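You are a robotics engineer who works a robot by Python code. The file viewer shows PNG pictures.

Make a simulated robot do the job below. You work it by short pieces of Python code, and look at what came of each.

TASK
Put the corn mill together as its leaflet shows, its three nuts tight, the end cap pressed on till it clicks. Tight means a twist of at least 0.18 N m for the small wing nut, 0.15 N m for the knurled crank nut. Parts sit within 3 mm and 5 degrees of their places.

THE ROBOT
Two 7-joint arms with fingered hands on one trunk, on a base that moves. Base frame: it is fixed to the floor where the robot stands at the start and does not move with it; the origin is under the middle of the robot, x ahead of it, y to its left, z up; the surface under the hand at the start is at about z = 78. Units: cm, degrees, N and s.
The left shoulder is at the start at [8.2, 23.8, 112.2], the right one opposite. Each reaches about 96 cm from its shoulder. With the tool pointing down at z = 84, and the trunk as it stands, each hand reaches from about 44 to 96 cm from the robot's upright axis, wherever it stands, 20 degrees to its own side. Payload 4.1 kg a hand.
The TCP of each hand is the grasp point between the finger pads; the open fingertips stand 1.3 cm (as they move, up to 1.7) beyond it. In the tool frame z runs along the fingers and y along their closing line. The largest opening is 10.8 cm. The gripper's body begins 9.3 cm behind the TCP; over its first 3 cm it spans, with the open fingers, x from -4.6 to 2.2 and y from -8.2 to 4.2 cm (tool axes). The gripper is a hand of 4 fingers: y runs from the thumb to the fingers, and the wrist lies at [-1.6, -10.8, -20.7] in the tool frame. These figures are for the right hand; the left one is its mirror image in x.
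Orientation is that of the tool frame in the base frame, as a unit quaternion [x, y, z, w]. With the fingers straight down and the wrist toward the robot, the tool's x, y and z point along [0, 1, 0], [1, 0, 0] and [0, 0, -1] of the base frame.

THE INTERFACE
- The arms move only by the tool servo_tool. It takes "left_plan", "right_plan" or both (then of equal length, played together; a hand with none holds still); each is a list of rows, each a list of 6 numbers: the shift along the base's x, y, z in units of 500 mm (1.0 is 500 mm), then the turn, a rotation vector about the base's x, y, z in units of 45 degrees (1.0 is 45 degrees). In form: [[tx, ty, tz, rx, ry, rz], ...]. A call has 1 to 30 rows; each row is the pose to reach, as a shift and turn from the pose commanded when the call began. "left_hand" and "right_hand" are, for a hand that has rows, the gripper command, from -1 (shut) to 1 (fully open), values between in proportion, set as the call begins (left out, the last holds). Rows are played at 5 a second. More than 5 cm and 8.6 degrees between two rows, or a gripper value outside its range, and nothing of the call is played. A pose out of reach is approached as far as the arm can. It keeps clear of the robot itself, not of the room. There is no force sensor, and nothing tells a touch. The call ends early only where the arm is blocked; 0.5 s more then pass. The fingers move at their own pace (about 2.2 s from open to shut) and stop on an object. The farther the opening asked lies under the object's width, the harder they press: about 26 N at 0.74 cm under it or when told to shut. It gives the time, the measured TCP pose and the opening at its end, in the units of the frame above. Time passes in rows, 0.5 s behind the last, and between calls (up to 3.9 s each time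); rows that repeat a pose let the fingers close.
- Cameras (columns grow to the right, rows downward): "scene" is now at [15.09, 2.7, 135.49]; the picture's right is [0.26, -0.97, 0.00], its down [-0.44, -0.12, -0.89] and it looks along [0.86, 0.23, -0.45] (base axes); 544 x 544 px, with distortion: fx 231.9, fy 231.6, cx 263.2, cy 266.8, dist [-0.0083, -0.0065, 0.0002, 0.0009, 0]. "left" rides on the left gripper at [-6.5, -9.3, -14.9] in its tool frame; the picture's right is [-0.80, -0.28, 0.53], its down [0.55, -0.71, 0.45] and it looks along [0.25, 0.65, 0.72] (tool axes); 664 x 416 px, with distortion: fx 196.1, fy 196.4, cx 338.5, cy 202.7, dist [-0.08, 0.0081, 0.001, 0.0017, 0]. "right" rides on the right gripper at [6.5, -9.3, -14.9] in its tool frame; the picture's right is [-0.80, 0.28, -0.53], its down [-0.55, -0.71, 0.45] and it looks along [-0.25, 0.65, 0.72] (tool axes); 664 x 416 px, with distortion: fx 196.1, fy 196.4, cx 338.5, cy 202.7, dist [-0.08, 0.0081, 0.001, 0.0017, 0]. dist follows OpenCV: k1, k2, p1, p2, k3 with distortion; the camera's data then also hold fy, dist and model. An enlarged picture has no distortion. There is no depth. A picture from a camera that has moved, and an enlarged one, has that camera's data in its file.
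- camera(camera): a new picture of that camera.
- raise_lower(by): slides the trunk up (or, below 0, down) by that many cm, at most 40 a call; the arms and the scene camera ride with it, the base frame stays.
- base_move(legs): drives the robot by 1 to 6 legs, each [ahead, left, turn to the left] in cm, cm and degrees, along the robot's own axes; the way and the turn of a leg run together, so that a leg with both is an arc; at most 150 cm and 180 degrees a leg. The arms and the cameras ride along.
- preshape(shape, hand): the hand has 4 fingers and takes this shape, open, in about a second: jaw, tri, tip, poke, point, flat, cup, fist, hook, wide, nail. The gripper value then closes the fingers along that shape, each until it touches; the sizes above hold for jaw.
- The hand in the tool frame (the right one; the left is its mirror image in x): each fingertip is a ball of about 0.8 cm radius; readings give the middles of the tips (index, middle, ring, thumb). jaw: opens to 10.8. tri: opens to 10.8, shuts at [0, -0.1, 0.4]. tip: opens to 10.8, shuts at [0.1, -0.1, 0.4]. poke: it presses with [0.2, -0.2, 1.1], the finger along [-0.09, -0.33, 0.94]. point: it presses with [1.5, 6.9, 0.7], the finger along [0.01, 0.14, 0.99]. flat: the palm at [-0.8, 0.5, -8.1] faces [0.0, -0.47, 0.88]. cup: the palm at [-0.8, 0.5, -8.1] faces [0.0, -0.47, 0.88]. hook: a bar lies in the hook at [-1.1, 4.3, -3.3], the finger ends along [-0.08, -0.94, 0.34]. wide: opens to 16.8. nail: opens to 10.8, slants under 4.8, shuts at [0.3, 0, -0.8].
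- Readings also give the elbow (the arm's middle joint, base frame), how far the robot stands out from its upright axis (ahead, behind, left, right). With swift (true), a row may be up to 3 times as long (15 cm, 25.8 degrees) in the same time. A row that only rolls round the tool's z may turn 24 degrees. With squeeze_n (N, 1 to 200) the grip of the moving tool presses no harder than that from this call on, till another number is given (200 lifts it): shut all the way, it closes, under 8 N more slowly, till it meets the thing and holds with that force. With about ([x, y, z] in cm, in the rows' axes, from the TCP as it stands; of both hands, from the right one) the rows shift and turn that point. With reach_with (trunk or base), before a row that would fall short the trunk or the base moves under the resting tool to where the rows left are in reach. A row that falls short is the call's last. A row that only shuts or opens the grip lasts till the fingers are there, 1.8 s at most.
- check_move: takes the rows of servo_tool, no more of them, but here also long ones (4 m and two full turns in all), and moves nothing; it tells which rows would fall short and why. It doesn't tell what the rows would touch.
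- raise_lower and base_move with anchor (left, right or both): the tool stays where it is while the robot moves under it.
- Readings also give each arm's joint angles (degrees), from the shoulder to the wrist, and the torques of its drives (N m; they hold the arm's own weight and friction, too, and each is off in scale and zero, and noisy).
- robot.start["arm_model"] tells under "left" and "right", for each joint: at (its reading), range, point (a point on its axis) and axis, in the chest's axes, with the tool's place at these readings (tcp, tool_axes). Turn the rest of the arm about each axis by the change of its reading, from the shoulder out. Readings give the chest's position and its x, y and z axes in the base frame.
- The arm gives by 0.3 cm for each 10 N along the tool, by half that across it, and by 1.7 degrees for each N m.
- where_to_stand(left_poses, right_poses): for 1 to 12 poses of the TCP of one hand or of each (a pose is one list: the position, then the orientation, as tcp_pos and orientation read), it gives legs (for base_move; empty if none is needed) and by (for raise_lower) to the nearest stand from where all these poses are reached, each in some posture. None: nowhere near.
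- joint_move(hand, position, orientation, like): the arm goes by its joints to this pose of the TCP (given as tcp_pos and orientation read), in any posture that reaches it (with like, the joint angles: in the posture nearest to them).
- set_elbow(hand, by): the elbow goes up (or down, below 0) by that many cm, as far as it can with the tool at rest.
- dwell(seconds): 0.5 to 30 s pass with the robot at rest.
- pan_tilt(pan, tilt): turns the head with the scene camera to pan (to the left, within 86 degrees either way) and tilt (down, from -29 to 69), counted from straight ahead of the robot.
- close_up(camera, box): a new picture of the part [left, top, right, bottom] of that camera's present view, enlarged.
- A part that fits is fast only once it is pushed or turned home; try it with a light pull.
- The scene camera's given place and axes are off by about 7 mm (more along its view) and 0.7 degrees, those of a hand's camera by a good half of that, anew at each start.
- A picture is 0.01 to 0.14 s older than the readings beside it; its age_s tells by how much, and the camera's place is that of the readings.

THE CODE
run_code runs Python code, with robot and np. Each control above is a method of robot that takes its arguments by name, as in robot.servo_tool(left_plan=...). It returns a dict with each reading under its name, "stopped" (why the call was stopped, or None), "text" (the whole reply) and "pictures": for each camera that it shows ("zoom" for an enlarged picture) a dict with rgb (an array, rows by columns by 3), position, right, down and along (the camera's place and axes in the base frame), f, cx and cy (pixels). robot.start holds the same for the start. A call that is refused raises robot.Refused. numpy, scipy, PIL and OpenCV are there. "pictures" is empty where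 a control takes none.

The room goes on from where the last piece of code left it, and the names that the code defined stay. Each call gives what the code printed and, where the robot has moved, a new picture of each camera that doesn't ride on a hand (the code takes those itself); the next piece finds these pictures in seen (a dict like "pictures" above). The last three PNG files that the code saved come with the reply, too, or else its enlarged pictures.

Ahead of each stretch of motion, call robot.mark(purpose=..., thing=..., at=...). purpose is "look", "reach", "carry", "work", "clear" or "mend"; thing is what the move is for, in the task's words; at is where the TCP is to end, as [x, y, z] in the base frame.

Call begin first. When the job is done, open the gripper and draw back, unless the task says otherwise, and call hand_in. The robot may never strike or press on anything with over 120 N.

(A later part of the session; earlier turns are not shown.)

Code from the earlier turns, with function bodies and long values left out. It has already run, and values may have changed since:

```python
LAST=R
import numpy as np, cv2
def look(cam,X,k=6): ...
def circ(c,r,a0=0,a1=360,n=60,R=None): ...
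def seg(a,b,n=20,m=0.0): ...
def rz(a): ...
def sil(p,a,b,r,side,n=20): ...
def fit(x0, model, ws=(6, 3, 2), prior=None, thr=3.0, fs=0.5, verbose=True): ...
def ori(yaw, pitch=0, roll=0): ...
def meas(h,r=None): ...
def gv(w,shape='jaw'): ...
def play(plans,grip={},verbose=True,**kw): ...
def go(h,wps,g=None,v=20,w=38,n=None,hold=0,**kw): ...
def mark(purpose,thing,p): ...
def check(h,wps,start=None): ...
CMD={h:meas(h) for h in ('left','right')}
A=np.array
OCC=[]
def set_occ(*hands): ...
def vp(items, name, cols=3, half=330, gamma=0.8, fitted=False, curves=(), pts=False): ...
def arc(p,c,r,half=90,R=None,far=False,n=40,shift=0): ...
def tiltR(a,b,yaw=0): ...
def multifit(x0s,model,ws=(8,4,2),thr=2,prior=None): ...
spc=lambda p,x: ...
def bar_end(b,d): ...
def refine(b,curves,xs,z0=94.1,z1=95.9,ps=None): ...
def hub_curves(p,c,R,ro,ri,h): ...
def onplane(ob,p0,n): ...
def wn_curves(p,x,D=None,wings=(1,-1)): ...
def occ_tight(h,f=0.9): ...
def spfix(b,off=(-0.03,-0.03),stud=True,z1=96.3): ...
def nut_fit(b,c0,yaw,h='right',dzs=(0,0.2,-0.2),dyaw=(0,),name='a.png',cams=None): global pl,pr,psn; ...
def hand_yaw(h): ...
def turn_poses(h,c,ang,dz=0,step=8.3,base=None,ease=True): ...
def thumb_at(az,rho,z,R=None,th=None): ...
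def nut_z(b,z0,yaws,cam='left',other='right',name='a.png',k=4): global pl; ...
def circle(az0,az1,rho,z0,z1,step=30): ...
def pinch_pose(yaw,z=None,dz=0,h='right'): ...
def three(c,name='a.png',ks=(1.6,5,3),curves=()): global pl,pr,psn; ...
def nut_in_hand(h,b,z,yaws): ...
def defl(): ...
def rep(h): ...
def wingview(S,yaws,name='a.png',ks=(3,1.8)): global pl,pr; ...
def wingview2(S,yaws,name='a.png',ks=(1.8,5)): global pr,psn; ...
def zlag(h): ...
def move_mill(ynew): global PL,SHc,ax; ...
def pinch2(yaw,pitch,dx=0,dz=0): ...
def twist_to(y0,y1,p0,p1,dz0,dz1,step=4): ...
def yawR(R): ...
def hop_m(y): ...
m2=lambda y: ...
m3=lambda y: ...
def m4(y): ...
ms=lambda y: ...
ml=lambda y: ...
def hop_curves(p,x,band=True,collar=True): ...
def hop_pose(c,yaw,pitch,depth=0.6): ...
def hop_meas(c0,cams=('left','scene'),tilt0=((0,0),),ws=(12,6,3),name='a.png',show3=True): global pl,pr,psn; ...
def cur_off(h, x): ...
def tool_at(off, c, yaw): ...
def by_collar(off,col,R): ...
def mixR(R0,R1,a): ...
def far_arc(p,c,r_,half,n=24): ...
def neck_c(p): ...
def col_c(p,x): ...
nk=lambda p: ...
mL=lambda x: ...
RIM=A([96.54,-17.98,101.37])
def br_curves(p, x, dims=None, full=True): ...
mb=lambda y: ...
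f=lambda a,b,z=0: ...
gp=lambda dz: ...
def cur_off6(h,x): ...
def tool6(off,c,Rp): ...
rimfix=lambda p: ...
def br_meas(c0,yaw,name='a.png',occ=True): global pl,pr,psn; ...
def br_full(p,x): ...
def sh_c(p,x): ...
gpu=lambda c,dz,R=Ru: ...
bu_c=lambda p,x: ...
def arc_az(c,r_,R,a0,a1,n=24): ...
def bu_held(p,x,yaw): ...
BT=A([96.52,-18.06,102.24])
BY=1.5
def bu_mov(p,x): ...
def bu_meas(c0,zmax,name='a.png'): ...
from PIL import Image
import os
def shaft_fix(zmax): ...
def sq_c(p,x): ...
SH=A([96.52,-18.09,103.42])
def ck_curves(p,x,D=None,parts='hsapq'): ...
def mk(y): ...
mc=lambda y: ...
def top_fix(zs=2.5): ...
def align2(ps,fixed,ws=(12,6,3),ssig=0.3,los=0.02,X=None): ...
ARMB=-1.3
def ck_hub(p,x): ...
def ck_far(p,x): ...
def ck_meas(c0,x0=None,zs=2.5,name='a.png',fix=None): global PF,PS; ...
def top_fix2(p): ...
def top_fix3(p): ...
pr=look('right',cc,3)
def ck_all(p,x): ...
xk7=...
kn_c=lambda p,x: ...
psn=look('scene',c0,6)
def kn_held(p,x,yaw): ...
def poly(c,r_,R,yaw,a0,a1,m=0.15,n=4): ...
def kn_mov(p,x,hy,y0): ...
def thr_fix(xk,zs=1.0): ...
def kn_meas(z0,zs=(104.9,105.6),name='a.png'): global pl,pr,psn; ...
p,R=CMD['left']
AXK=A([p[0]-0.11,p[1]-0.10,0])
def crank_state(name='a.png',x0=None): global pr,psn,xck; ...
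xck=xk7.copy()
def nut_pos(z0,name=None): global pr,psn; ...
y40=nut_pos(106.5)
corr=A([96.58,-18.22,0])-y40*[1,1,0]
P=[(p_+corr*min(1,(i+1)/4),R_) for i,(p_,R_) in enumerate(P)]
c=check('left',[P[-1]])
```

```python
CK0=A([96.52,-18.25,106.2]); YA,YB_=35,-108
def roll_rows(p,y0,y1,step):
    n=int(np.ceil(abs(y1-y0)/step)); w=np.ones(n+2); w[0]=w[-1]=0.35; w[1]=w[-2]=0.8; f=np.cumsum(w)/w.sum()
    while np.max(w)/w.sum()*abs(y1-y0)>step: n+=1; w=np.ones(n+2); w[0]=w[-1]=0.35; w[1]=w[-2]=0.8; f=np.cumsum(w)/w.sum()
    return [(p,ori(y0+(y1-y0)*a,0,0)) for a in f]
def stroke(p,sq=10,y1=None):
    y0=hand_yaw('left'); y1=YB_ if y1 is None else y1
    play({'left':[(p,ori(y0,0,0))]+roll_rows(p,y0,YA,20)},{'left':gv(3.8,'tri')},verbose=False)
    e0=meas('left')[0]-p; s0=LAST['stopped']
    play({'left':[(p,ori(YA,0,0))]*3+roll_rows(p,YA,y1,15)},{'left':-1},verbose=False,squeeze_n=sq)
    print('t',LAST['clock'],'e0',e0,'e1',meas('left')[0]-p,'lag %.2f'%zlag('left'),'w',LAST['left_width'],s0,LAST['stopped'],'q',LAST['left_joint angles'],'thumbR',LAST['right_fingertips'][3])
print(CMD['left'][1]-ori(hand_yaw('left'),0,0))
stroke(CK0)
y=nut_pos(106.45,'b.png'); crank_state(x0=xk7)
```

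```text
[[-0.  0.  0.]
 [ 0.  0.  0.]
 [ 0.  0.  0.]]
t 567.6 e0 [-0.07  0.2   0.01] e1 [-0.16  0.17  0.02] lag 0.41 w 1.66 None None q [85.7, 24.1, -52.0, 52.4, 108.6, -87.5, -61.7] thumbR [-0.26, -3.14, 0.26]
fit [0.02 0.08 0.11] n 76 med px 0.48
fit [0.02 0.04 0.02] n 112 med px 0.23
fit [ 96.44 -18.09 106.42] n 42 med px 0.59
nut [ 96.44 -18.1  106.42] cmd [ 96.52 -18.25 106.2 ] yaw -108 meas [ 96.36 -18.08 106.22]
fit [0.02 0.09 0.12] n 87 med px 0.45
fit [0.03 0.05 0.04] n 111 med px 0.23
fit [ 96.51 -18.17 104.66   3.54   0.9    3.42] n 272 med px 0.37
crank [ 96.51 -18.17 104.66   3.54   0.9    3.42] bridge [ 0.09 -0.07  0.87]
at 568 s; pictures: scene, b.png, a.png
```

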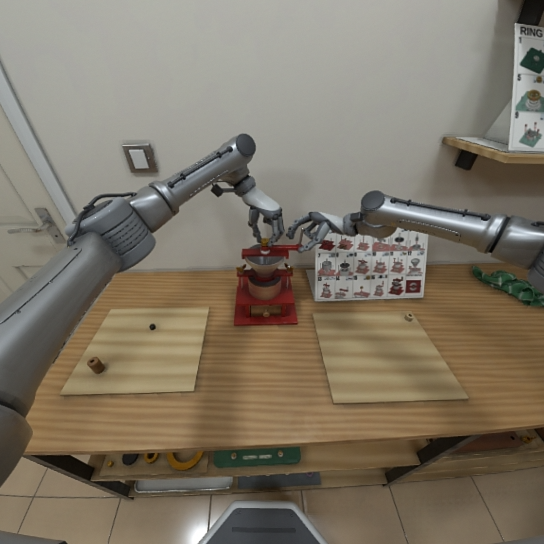

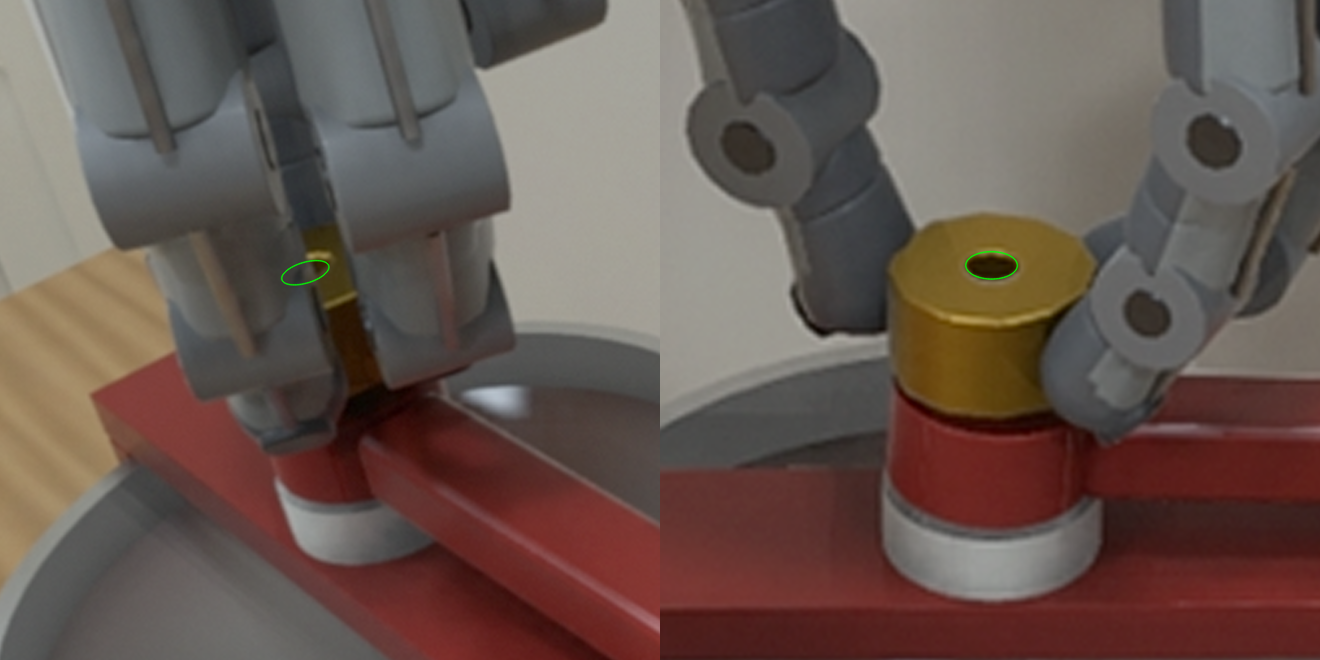

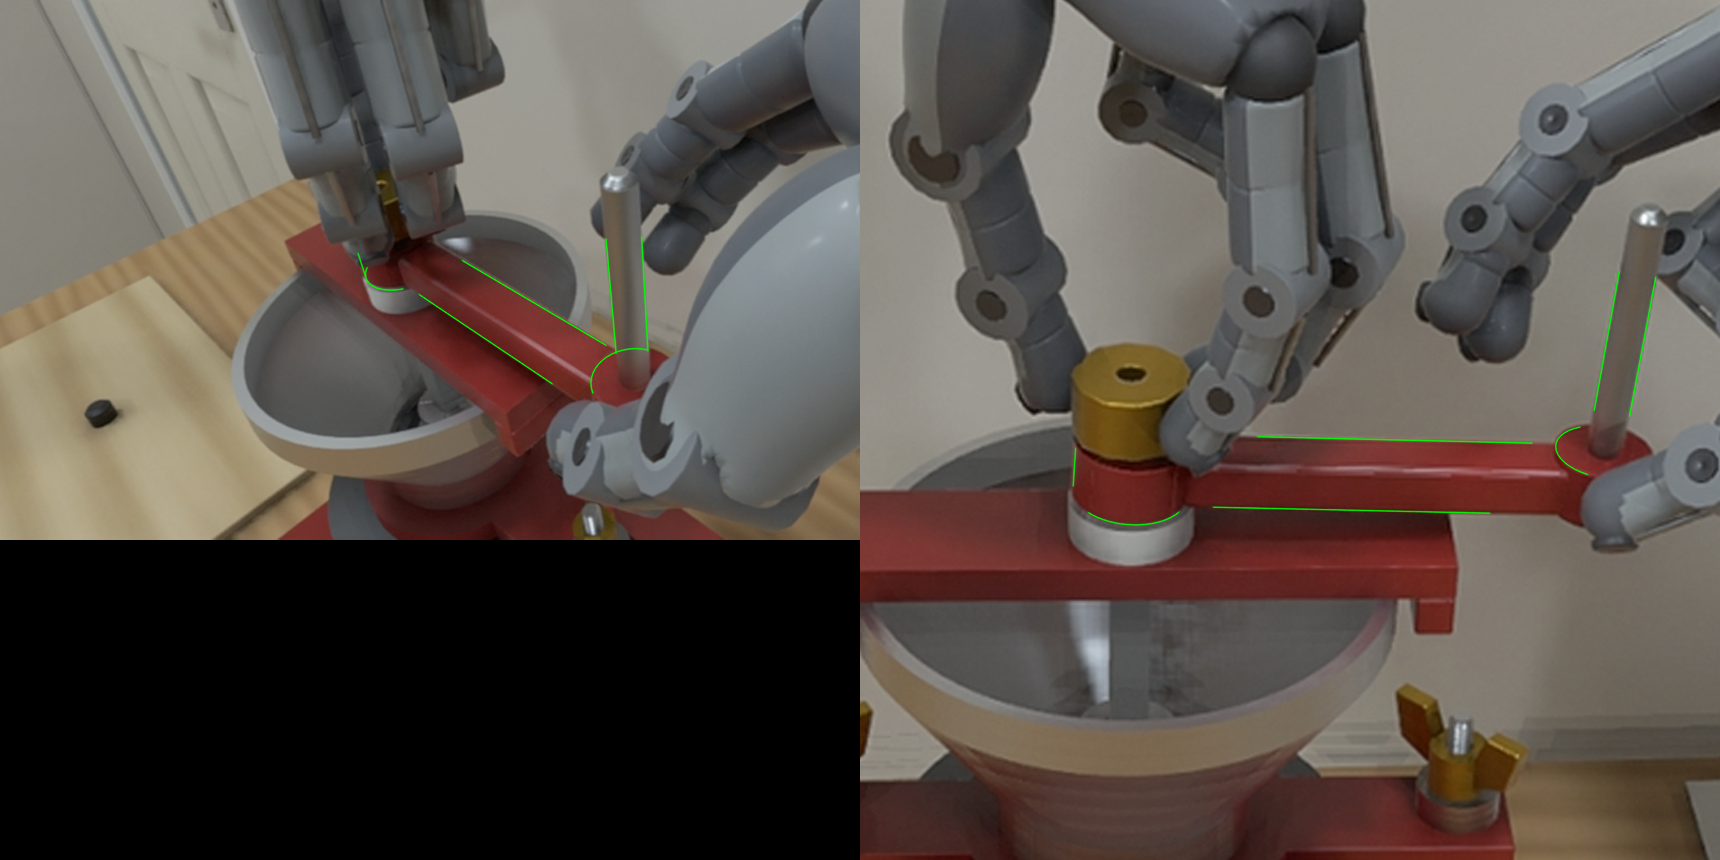

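```python
import inspect
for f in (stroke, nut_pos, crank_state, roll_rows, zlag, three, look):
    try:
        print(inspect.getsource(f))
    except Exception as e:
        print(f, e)
print(CMD)
print(rep('left'), rep('right'))
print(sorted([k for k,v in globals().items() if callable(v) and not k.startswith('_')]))
```

```text
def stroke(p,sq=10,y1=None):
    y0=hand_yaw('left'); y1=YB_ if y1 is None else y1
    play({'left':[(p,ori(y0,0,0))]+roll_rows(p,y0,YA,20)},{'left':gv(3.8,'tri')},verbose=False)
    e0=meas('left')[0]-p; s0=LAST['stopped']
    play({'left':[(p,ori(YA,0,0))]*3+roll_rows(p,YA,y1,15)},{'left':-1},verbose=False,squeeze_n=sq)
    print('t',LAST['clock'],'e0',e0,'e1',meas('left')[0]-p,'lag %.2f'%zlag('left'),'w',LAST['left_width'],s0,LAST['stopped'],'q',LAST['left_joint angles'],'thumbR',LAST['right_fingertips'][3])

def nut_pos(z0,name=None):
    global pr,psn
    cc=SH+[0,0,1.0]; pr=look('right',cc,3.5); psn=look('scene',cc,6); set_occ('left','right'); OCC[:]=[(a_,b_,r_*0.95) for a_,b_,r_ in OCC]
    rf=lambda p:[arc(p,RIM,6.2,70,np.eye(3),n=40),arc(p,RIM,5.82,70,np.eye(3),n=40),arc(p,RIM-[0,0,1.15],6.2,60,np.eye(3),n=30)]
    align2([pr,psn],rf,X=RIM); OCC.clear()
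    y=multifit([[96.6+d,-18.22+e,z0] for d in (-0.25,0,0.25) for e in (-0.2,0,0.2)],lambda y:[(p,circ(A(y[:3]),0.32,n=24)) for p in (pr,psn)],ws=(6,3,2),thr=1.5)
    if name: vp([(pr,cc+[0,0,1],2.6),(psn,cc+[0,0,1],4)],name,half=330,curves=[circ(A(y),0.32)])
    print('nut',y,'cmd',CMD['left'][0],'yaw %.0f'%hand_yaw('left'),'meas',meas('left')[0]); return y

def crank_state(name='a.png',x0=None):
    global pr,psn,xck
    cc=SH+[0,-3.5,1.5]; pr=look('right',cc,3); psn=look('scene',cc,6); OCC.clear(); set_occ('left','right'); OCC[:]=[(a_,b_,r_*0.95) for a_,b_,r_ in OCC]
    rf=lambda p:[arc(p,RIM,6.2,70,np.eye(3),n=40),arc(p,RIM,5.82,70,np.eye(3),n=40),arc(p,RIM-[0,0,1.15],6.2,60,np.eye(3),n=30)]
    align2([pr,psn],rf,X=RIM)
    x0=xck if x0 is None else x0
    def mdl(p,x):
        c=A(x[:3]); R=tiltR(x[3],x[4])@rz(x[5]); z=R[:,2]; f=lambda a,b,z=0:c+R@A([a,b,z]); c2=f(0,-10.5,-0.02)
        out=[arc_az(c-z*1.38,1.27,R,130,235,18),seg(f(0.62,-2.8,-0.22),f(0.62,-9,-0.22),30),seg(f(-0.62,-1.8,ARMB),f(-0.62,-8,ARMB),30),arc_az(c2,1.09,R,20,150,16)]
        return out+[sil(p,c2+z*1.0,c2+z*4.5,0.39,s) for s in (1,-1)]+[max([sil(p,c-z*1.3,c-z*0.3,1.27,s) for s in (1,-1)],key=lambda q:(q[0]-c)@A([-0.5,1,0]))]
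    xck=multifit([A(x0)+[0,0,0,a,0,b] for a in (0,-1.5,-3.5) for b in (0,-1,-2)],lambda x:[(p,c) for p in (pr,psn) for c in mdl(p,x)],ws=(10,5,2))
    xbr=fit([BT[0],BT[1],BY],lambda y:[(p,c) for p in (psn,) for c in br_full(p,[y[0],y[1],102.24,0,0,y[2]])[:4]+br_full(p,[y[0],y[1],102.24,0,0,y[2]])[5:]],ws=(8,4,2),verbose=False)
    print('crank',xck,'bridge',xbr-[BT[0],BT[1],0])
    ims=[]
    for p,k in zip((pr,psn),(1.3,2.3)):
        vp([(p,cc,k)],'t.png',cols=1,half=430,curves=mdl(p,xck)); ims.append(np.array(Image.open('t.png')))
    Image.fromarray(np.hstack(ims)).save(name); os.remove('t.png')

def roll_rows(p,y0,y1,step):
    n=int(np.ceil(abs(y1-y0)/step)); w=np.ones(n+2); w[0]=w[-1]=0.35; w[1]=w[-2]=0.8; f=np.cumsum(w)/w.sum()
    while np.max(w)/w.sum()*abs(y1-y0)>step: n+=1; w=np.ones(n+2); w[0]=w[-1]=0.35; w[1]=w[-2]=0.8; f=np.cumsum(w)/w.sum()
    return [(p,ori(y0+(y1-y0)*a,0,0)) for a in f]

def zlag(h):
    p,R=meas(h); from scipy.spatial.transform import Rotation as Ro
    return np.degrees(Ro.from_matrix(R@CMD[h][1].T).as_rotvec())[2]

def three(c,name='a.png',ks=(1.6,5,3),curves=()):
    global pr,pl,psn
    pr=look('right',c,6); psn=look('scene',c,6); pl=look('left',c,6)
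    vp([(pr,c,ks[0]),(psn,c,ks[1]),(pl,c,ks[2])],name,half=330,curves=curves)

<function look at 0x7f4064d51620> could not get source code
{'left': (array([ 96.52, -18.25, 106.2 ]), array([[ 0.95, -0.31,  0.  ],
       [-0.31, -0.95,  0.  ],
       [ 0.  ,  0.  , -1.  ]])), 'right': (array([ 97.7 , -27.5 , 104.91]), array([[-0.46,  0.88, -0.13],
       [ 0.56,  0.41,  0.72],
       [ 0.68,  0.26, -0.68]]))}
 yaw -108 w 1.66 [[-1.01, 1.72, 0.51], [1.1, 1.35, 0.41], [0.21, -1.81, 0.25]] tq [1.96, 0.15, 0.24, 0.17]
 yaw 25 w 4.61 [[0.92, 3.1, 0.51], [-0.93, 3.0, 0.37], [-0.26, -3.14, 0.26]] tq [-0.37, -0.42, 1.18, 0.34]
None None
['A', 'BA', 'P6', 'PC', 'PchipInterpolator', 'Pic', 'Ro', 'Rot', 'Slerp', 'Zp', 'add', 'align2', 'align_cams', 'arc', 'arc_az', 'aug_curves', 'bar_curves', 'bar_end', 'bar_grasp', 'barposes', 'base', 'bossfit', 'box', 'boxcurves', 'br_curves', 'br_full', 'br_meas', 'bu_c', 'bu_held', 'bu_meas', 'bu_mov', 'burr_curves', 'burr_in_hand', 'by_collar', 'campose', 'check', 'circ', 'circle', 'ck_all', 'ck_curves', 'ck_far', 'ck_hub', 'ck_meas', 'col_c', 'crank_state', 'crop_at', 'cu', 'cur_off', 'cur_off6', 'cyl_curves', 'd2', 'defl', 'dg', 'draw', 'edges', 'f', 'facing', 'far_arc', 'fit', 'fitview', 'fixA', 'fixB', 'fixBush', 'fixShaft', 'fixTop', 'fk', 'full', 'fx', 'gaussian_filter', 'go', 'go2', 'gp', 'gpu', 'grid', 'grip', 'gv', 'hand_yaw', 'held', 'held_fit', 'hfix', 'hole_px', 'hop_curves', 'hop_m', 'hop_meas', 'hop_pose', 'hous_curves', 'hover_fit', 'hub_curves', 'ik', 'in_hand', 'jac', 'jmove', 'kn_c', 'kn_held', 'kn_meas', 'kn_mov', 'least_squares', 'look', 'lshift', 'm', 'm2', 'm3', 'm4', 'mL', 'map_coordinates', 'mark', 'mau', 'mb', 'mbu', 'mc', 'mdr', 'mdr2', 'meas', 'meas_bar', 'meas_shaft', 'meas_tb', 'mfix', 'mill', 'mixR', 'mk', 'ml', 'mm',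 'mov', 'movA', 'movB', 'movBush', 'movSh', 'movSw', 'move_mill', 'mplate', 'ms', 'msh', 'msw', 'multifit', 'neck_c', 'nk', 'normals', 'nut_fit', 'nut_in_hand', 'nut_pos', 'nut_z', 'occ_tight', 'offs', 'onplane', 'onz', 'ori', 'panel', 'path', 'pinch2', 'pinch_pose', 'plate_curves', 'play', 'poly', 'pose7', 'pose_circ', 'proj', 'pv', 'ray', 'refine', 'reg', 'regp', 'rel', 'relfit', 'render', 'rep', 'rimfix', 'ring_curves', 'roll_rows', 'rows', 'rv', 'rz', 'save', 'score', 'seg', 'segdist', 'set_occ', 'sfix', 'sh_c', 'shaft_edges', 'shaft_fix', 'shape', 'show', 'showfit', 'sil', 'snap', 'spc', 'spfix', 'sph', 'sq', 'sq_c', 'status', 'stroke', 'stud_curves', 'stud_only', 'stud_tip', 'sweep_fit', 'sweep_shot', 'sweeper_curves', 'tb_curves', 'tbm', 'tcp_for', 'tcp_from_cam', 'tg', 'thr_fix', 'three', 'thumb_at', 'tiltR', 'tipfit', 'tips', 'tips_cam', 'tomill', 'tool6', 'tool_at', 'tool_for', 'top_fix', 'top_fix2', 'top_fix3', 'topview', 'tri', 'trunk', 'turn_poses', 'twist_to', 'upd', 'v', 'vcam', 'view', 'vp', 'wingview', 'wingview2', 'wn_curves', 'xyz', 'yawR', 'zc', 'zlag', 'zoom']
at 568 s; pictures: none, as the robot has not moved
```

```python
mark('work','knurled crank nut',A([96.52,-18.25,106.15]))
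for z in (106.2,106.15,106.12):
    stroke(A([96.52,-18.25,z]))
y=nut_pos(106.3,'n.png')
```

```text
t 576.3 e0 [-0.2   0.16  0.05] e1 [-0.18  0.18  0.01] lag 0.18 w 1.69 None None q [86.3, 24.5, -53.5, 52.1, 110.3, -86.7, -62.4] thumbR [-0.26, -3.14, 0.26]
t 584.0 e0 [-0.16  0.16  0.02] e1 [0.01 0.23 0.02] lag -0.05 w 1.78 None None q [87.4, 24.6, -54.8, 51.2, 111.8, -86.8, -62.9] thumbR [-0.26, -3.14, 0.26]
t 592.9 e0 [-0.13  0.13 -0.02] e1 [-0.11  0.16 -0.05] lag 0.30 w 1.85 None None q [87.8, 25.3, -56.4, 52.2, 113.0, -85.6, -62.5] thumbR [-0.26, -3.14, 0.26]
fit [0.01 0.1  0.13] n 76 med px 0.47
fit [0.02 0.08 0.03] n 111 med px 0.22
fit [ 96.79 -18.11 106.07] n 42 med px 0.38
nut [ 96.79 -18.11 106.07] cmd [ 96.52 -18.25 106.12] yaw -108 meas [ 96.41 -18.09 106.07]
at 593 s; pictures: scene, n.png
```

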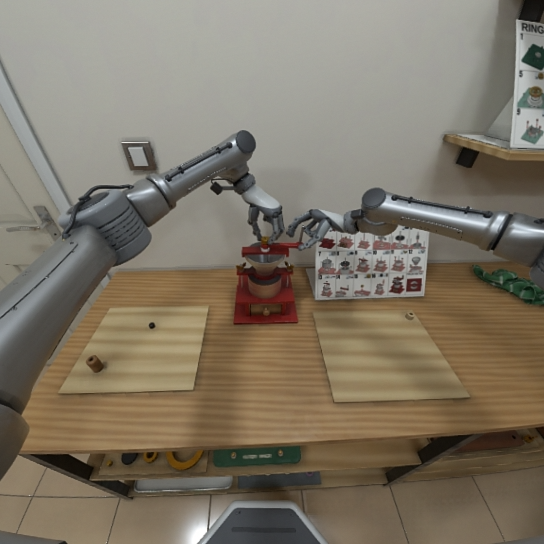

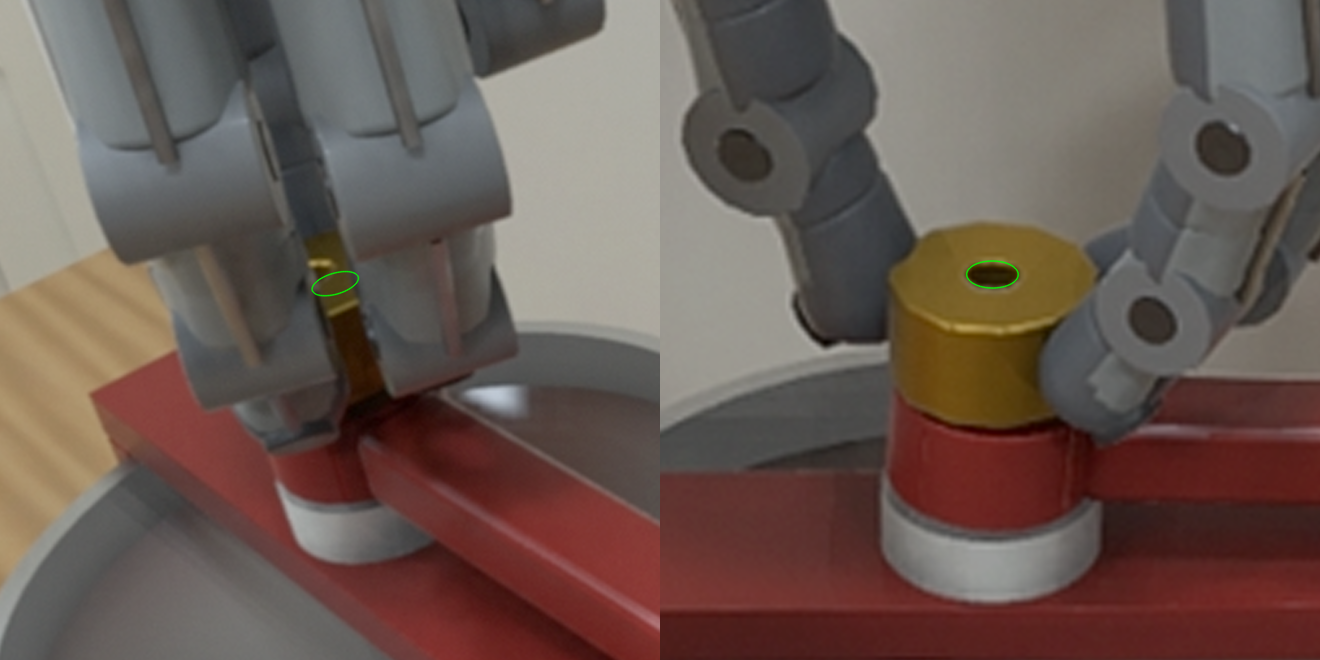

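```python
for z in (106.1,106.08):
    stroke(A([96.54,-18.27,z]))
crank_state('c.png',x0=xk7)
c=SH+[0,0,2]; psn=look('scene',c,6); vp([(psn,c,5)],'n.png',cols=1,half=400)
```

```text
t 601.8 e0 [ 0.07  0.1  -0.04] e1 [ 0.05  0.13 -0.05] lag 0.07 w 1.76 None None q [88.4, 25.2, -57.9, 51.3, 114.4, -85.1, -63.4] thumbR [-0.26, -3.14, 0.26]
t 609.9 e0 [-0.18  0.09 -0.08] e1 [ 0.04 -0.01 -0.06] lag 0.18 w 1.94 None None q [89.0, 25.5, -59.5, 51.1, 115.9, -84.4, -63.7] thumbR [-0.26, -3.14, 0.26]
fit [0.06 0.1  0.16] n 87 med px 0.41
fit [0.02 0.1  0.03] n 111 med px 0.24
fit [ 96.64 -18.2  104.65   3.71   1.48   2.93] n 283 med px 0.32
crank [ 96.64 -18.2  104.65   3.71   1.48   2.93] bridge [ 0.1  -0.06  0.93]
at 610 s; pictures: scene, c.png, n.png
```

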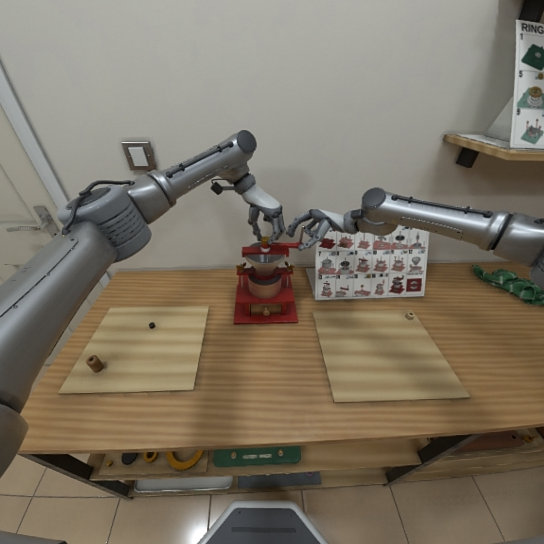

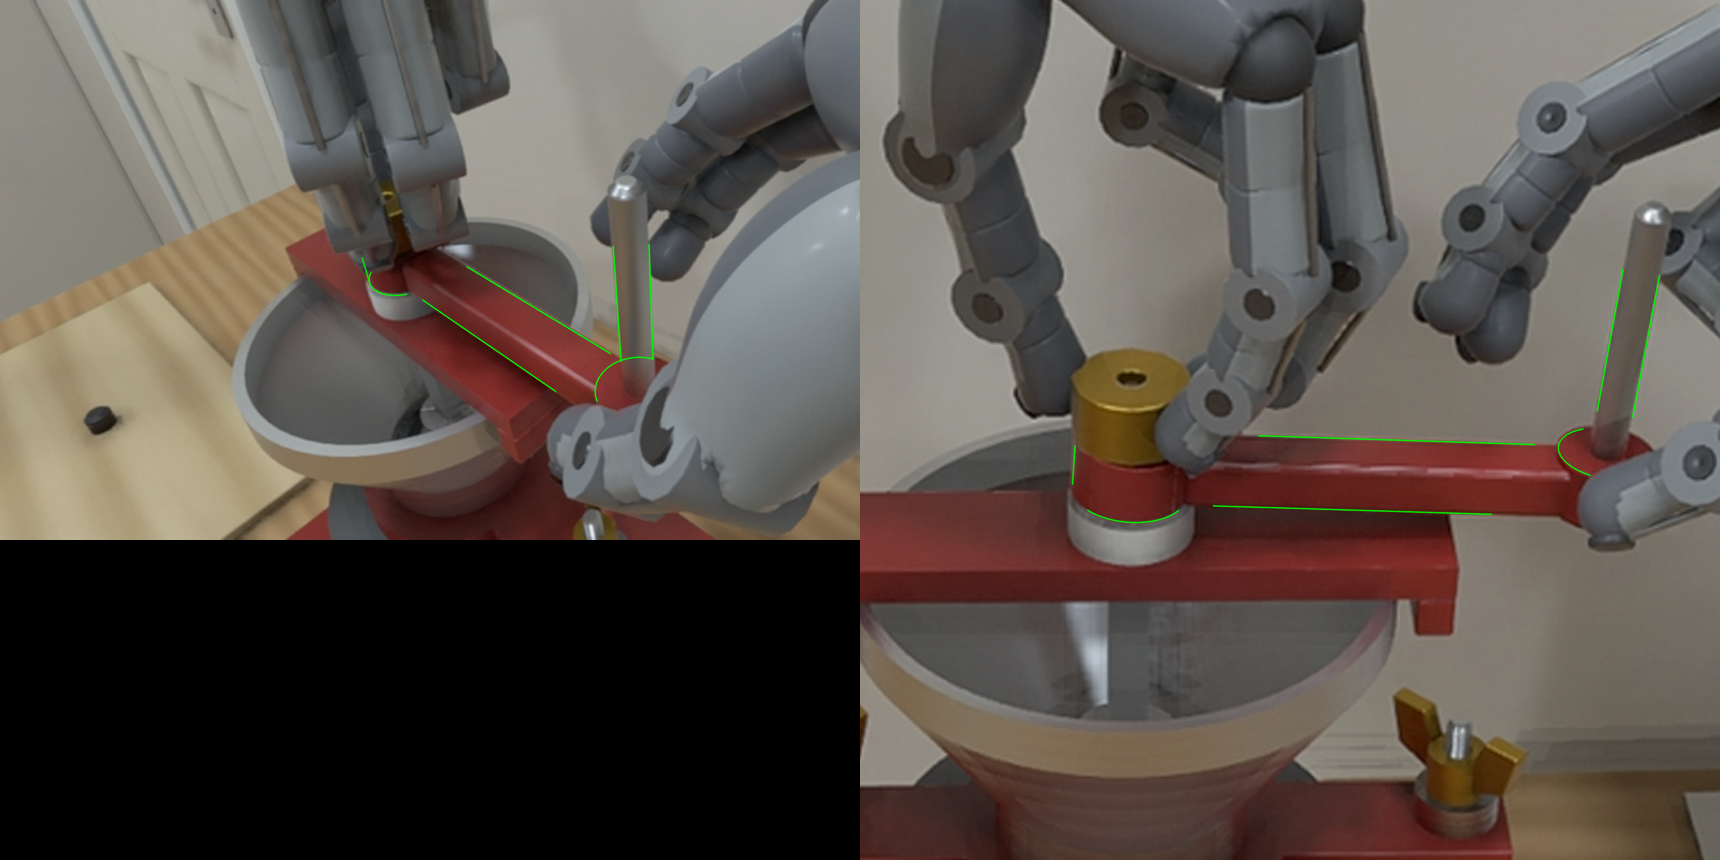

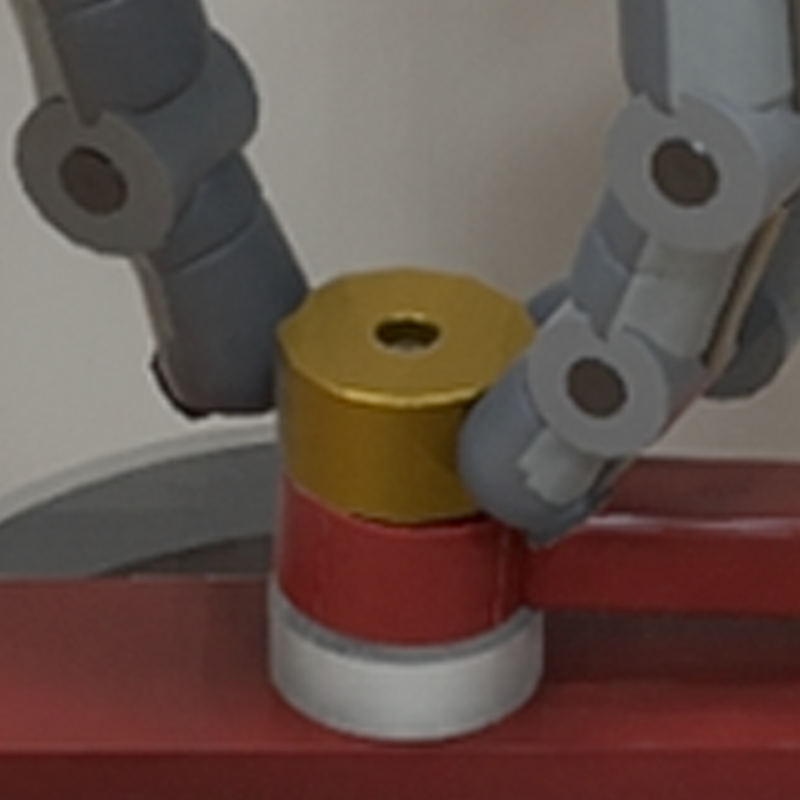

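```python
stroke(A([96.54,-18.27,106.08]))
crank_state('c.png',x0=xck)
c=SH+[0,0,2]; psn=look('scene',c,6); vp([(psn,c,5)],'n.png',cols=1,half=400)
```

```text
t 617.9 e0 [-0.11  0.05 -0.16] e1 [ 0.04 -0.1   0.02] lag 0.30 w 1.93 None None q [89.7, 25.6, -60.9, 50.6, 117.6, -84.0, -64.3] thumbR [-0.26, -3.14, 0.26]
fit [0.08 0.08 0.14] n 89 med px 0.42
fit [0.02 0.08 0.03] n 111 med px 0.22
fit [ 96.69 -18.18 104.65   3.11   1.61   2.63] n 285 med px 0.33
crank [ 96.69 -18.18 104.65   3.11   1.61   2.64] bridge [ 0.1  -0.07  0.95]
at 618 s; pictures: scene, c.png, n.png
```

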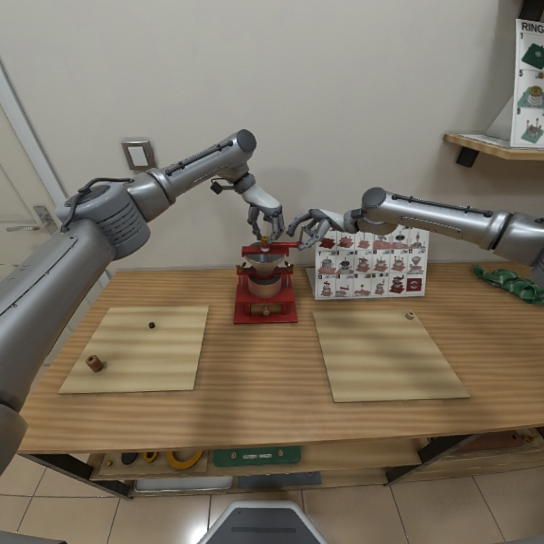

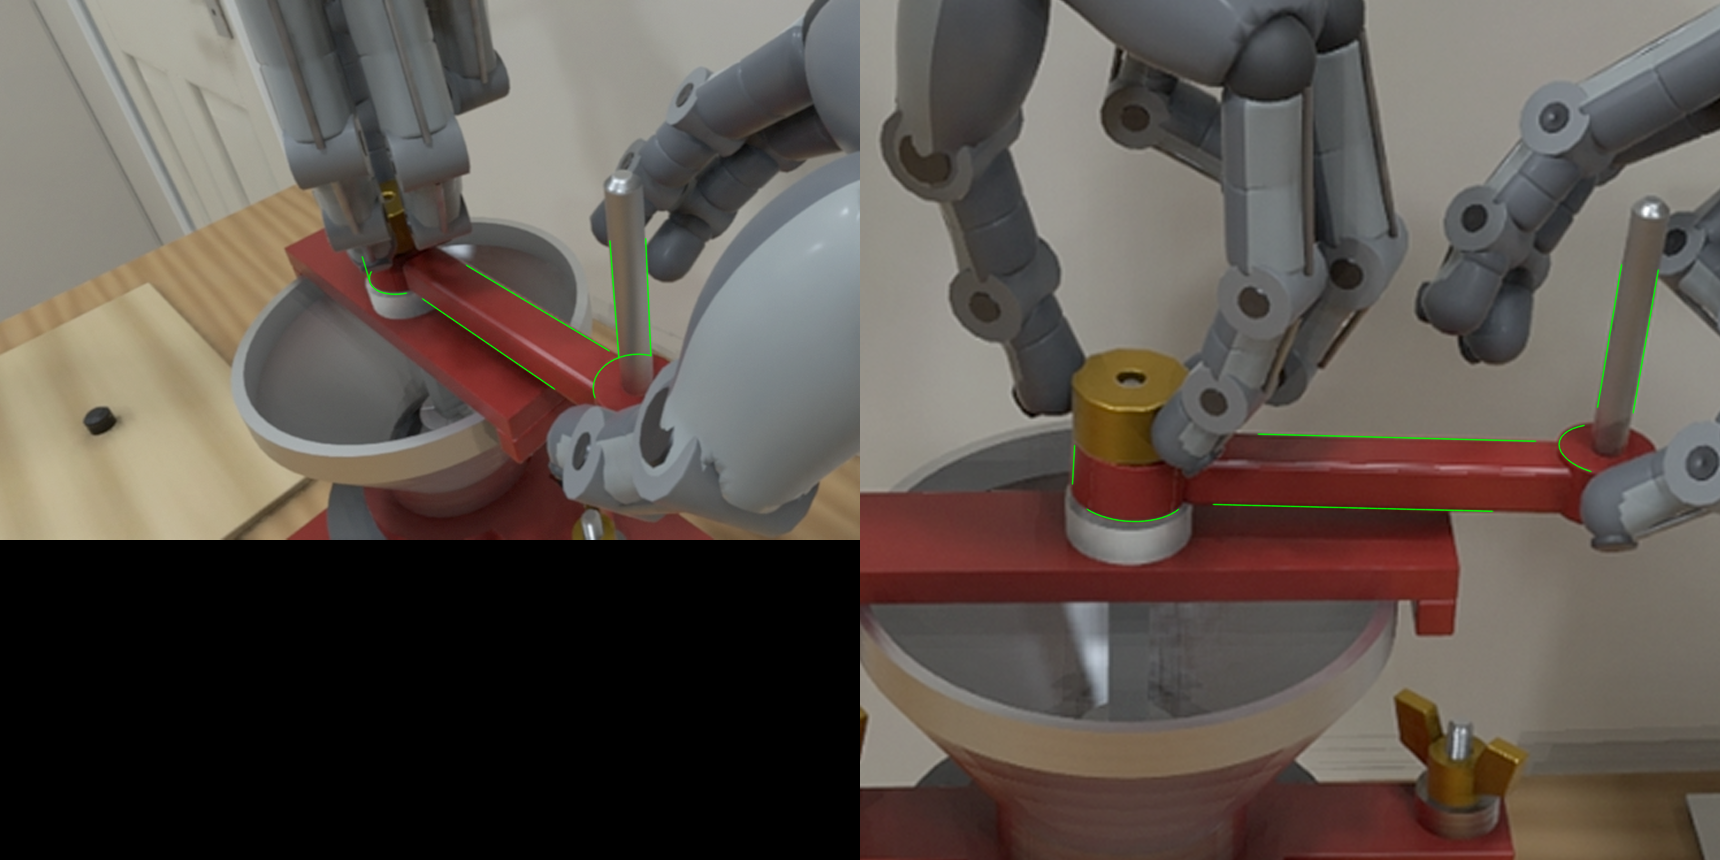

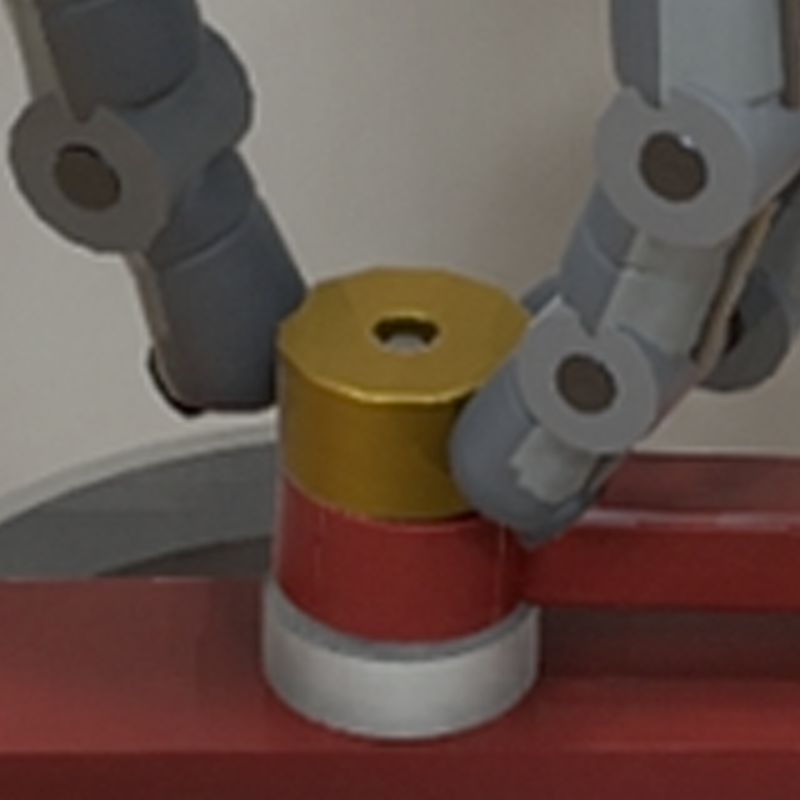

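```python
stroke(A([96.56,-18.27,106.08]),sq=12)
crank_state('c.png',x0=xck)
c=SH+[0,0,2]; psn=look('scene',c,6); vp([(psn,c,5)],'n.png',cols=1,half=400)
```

```text
t 626.1 e0 [-0.07  0.09  0.  ] e1 [-0.01  0.06 -0.04] lag 0.18 w 1.79 None None q [90.2, 25.7, -62.3, 50.2, 118.7, -83.6, -64.8] thumbR [-0.26, -3.14, 0.26]
fit [0.07 0.09 0.15] n 83 med px 0.40
fit [0.03 0.09 0.04] n 111 med px 0.24
fit [ 96.73 -18.12 104.64   1.74   1.62   2.29] n 285 med px 0.28
crank [ 96.73 -18.12 104.64   1.74   1.62   2.28] bridge [ 0.1  -0.07  0.96]
at 626 s; pictures: scene, c.png, n.png
```

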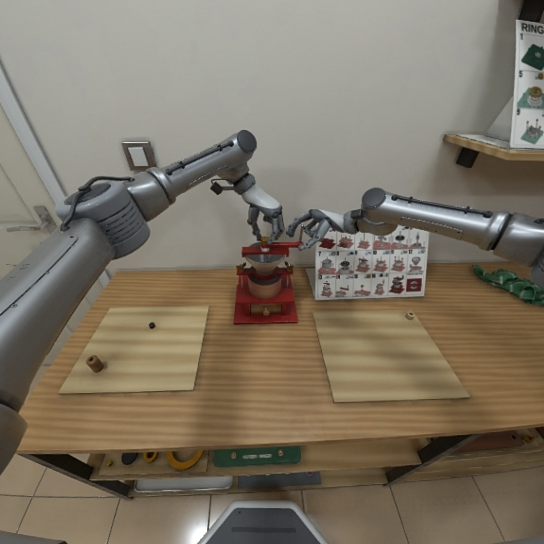

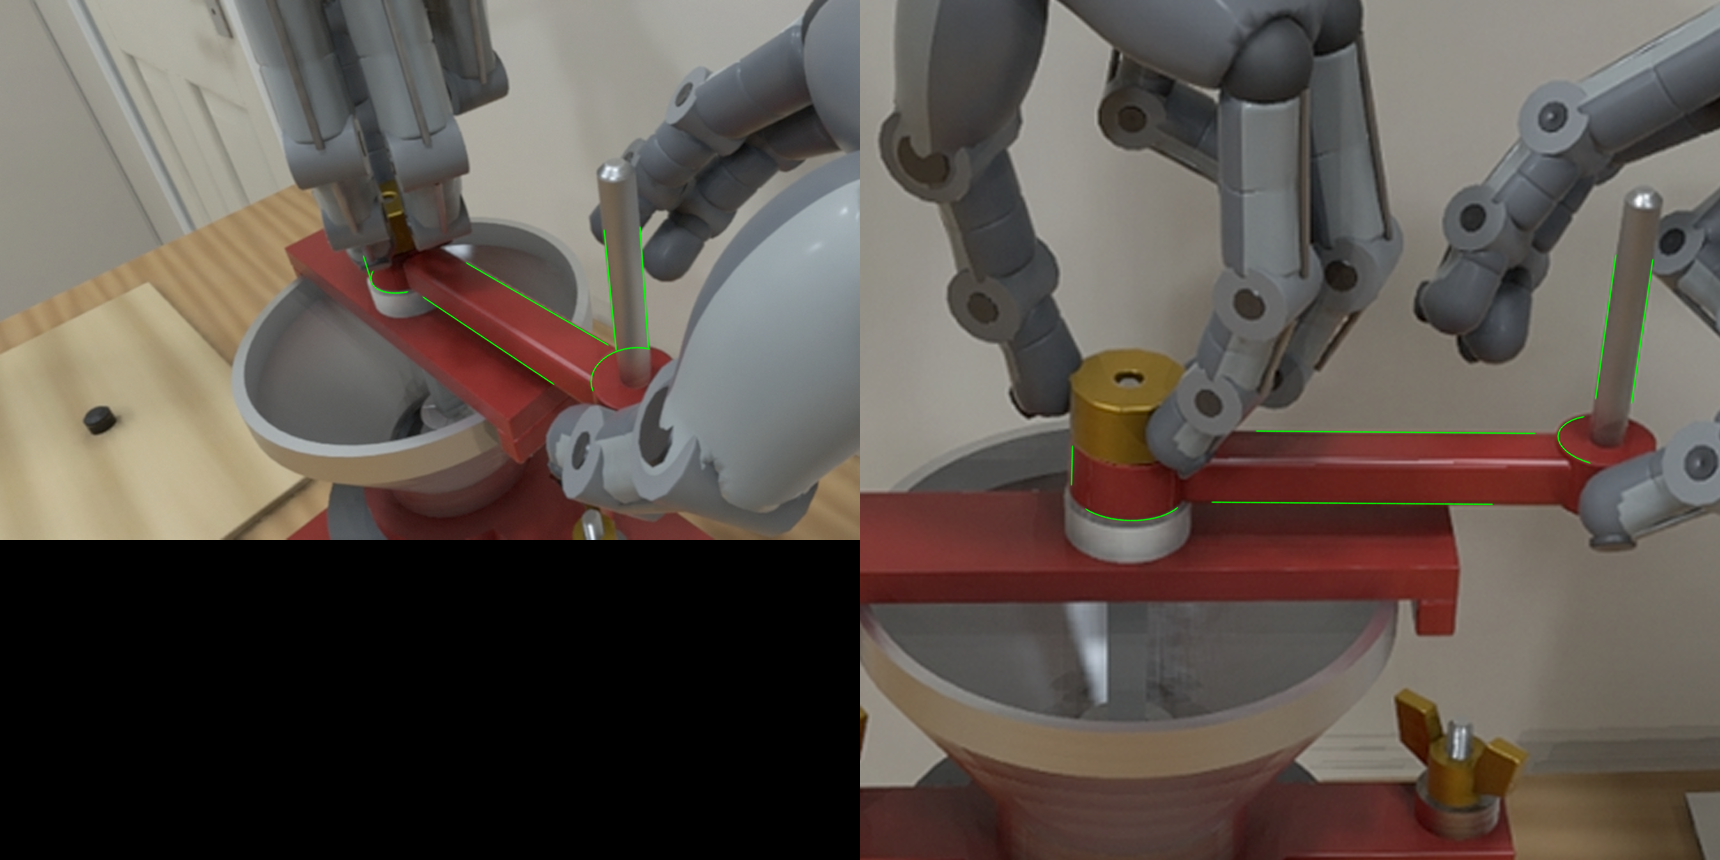

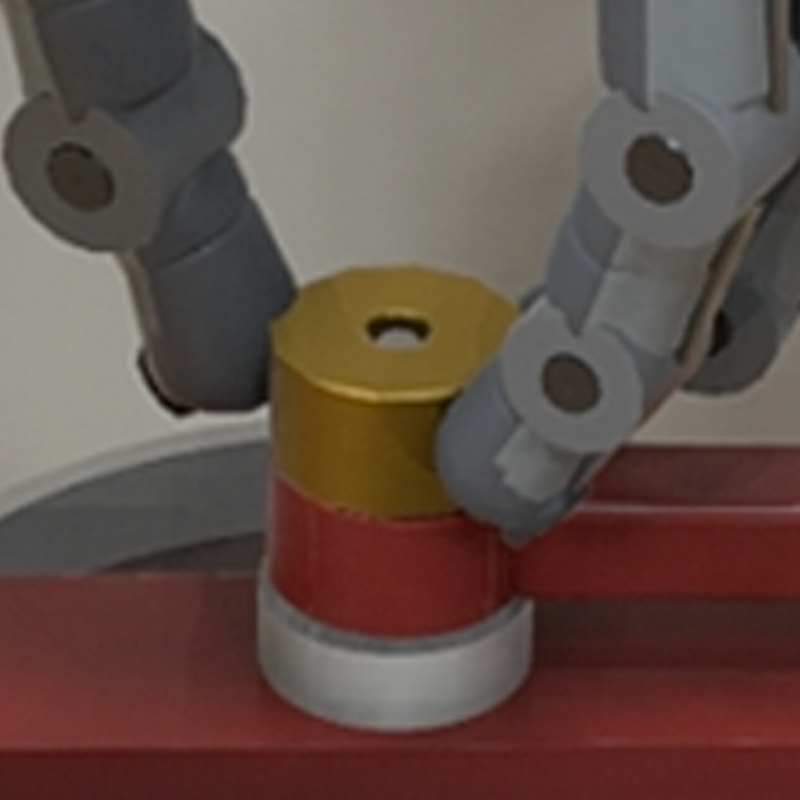

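```python
stroke(A([96.56,-18.27,106.06]),sq=14)
print(rep('left'),rep('right'))
crank_state('c.png',x0=xck)
c=SH+[0,0,2]; psn=look('scene',c,6); vp([(psn,c,5)],'n.png',cols=1,half=400)
```

```text
t 634.1 e0 [-0.06 -0.03 -0.06] e1 [0.05 0.1  0.04] lag 0.18 w 1.71 None None q [91.2, 25.8, -64.9, 49.6, 121.0, -82.7, -65.7] thumbR [-0.26, -3.14, 0.26]
 yaw -108 w 1.71 [[-0.82, 1.49, 0.4], [0.85, 1.42, 0.41], [0.05, -1.87, 0.26]] tq [-0.37, -0.15, 0.05, 0.14]
 yaw 25 w 4.54 [[0.92, 3.1, 0.51], [-0.93, 3.0, 0.37], [-0.26, -3.14, 0.26]] tq [-1.43, -0.36, 1.12, 0.33]
None None
fit [0.07 0.1  0.16] n 84 med px 0.44
fit [0.01 0.09 0.02] n 111 med px 0.24
fit [ 96.73 -18.11 104.62   0.42   1.59   2.28] n 285 med px 0.32
crank [ 96.73 -18.11 104.62   0.42   1.59   2.28] bridge [ 0.1  -0.07  0.92]
at 634 s; pictures: scene, c.png, n.png
```

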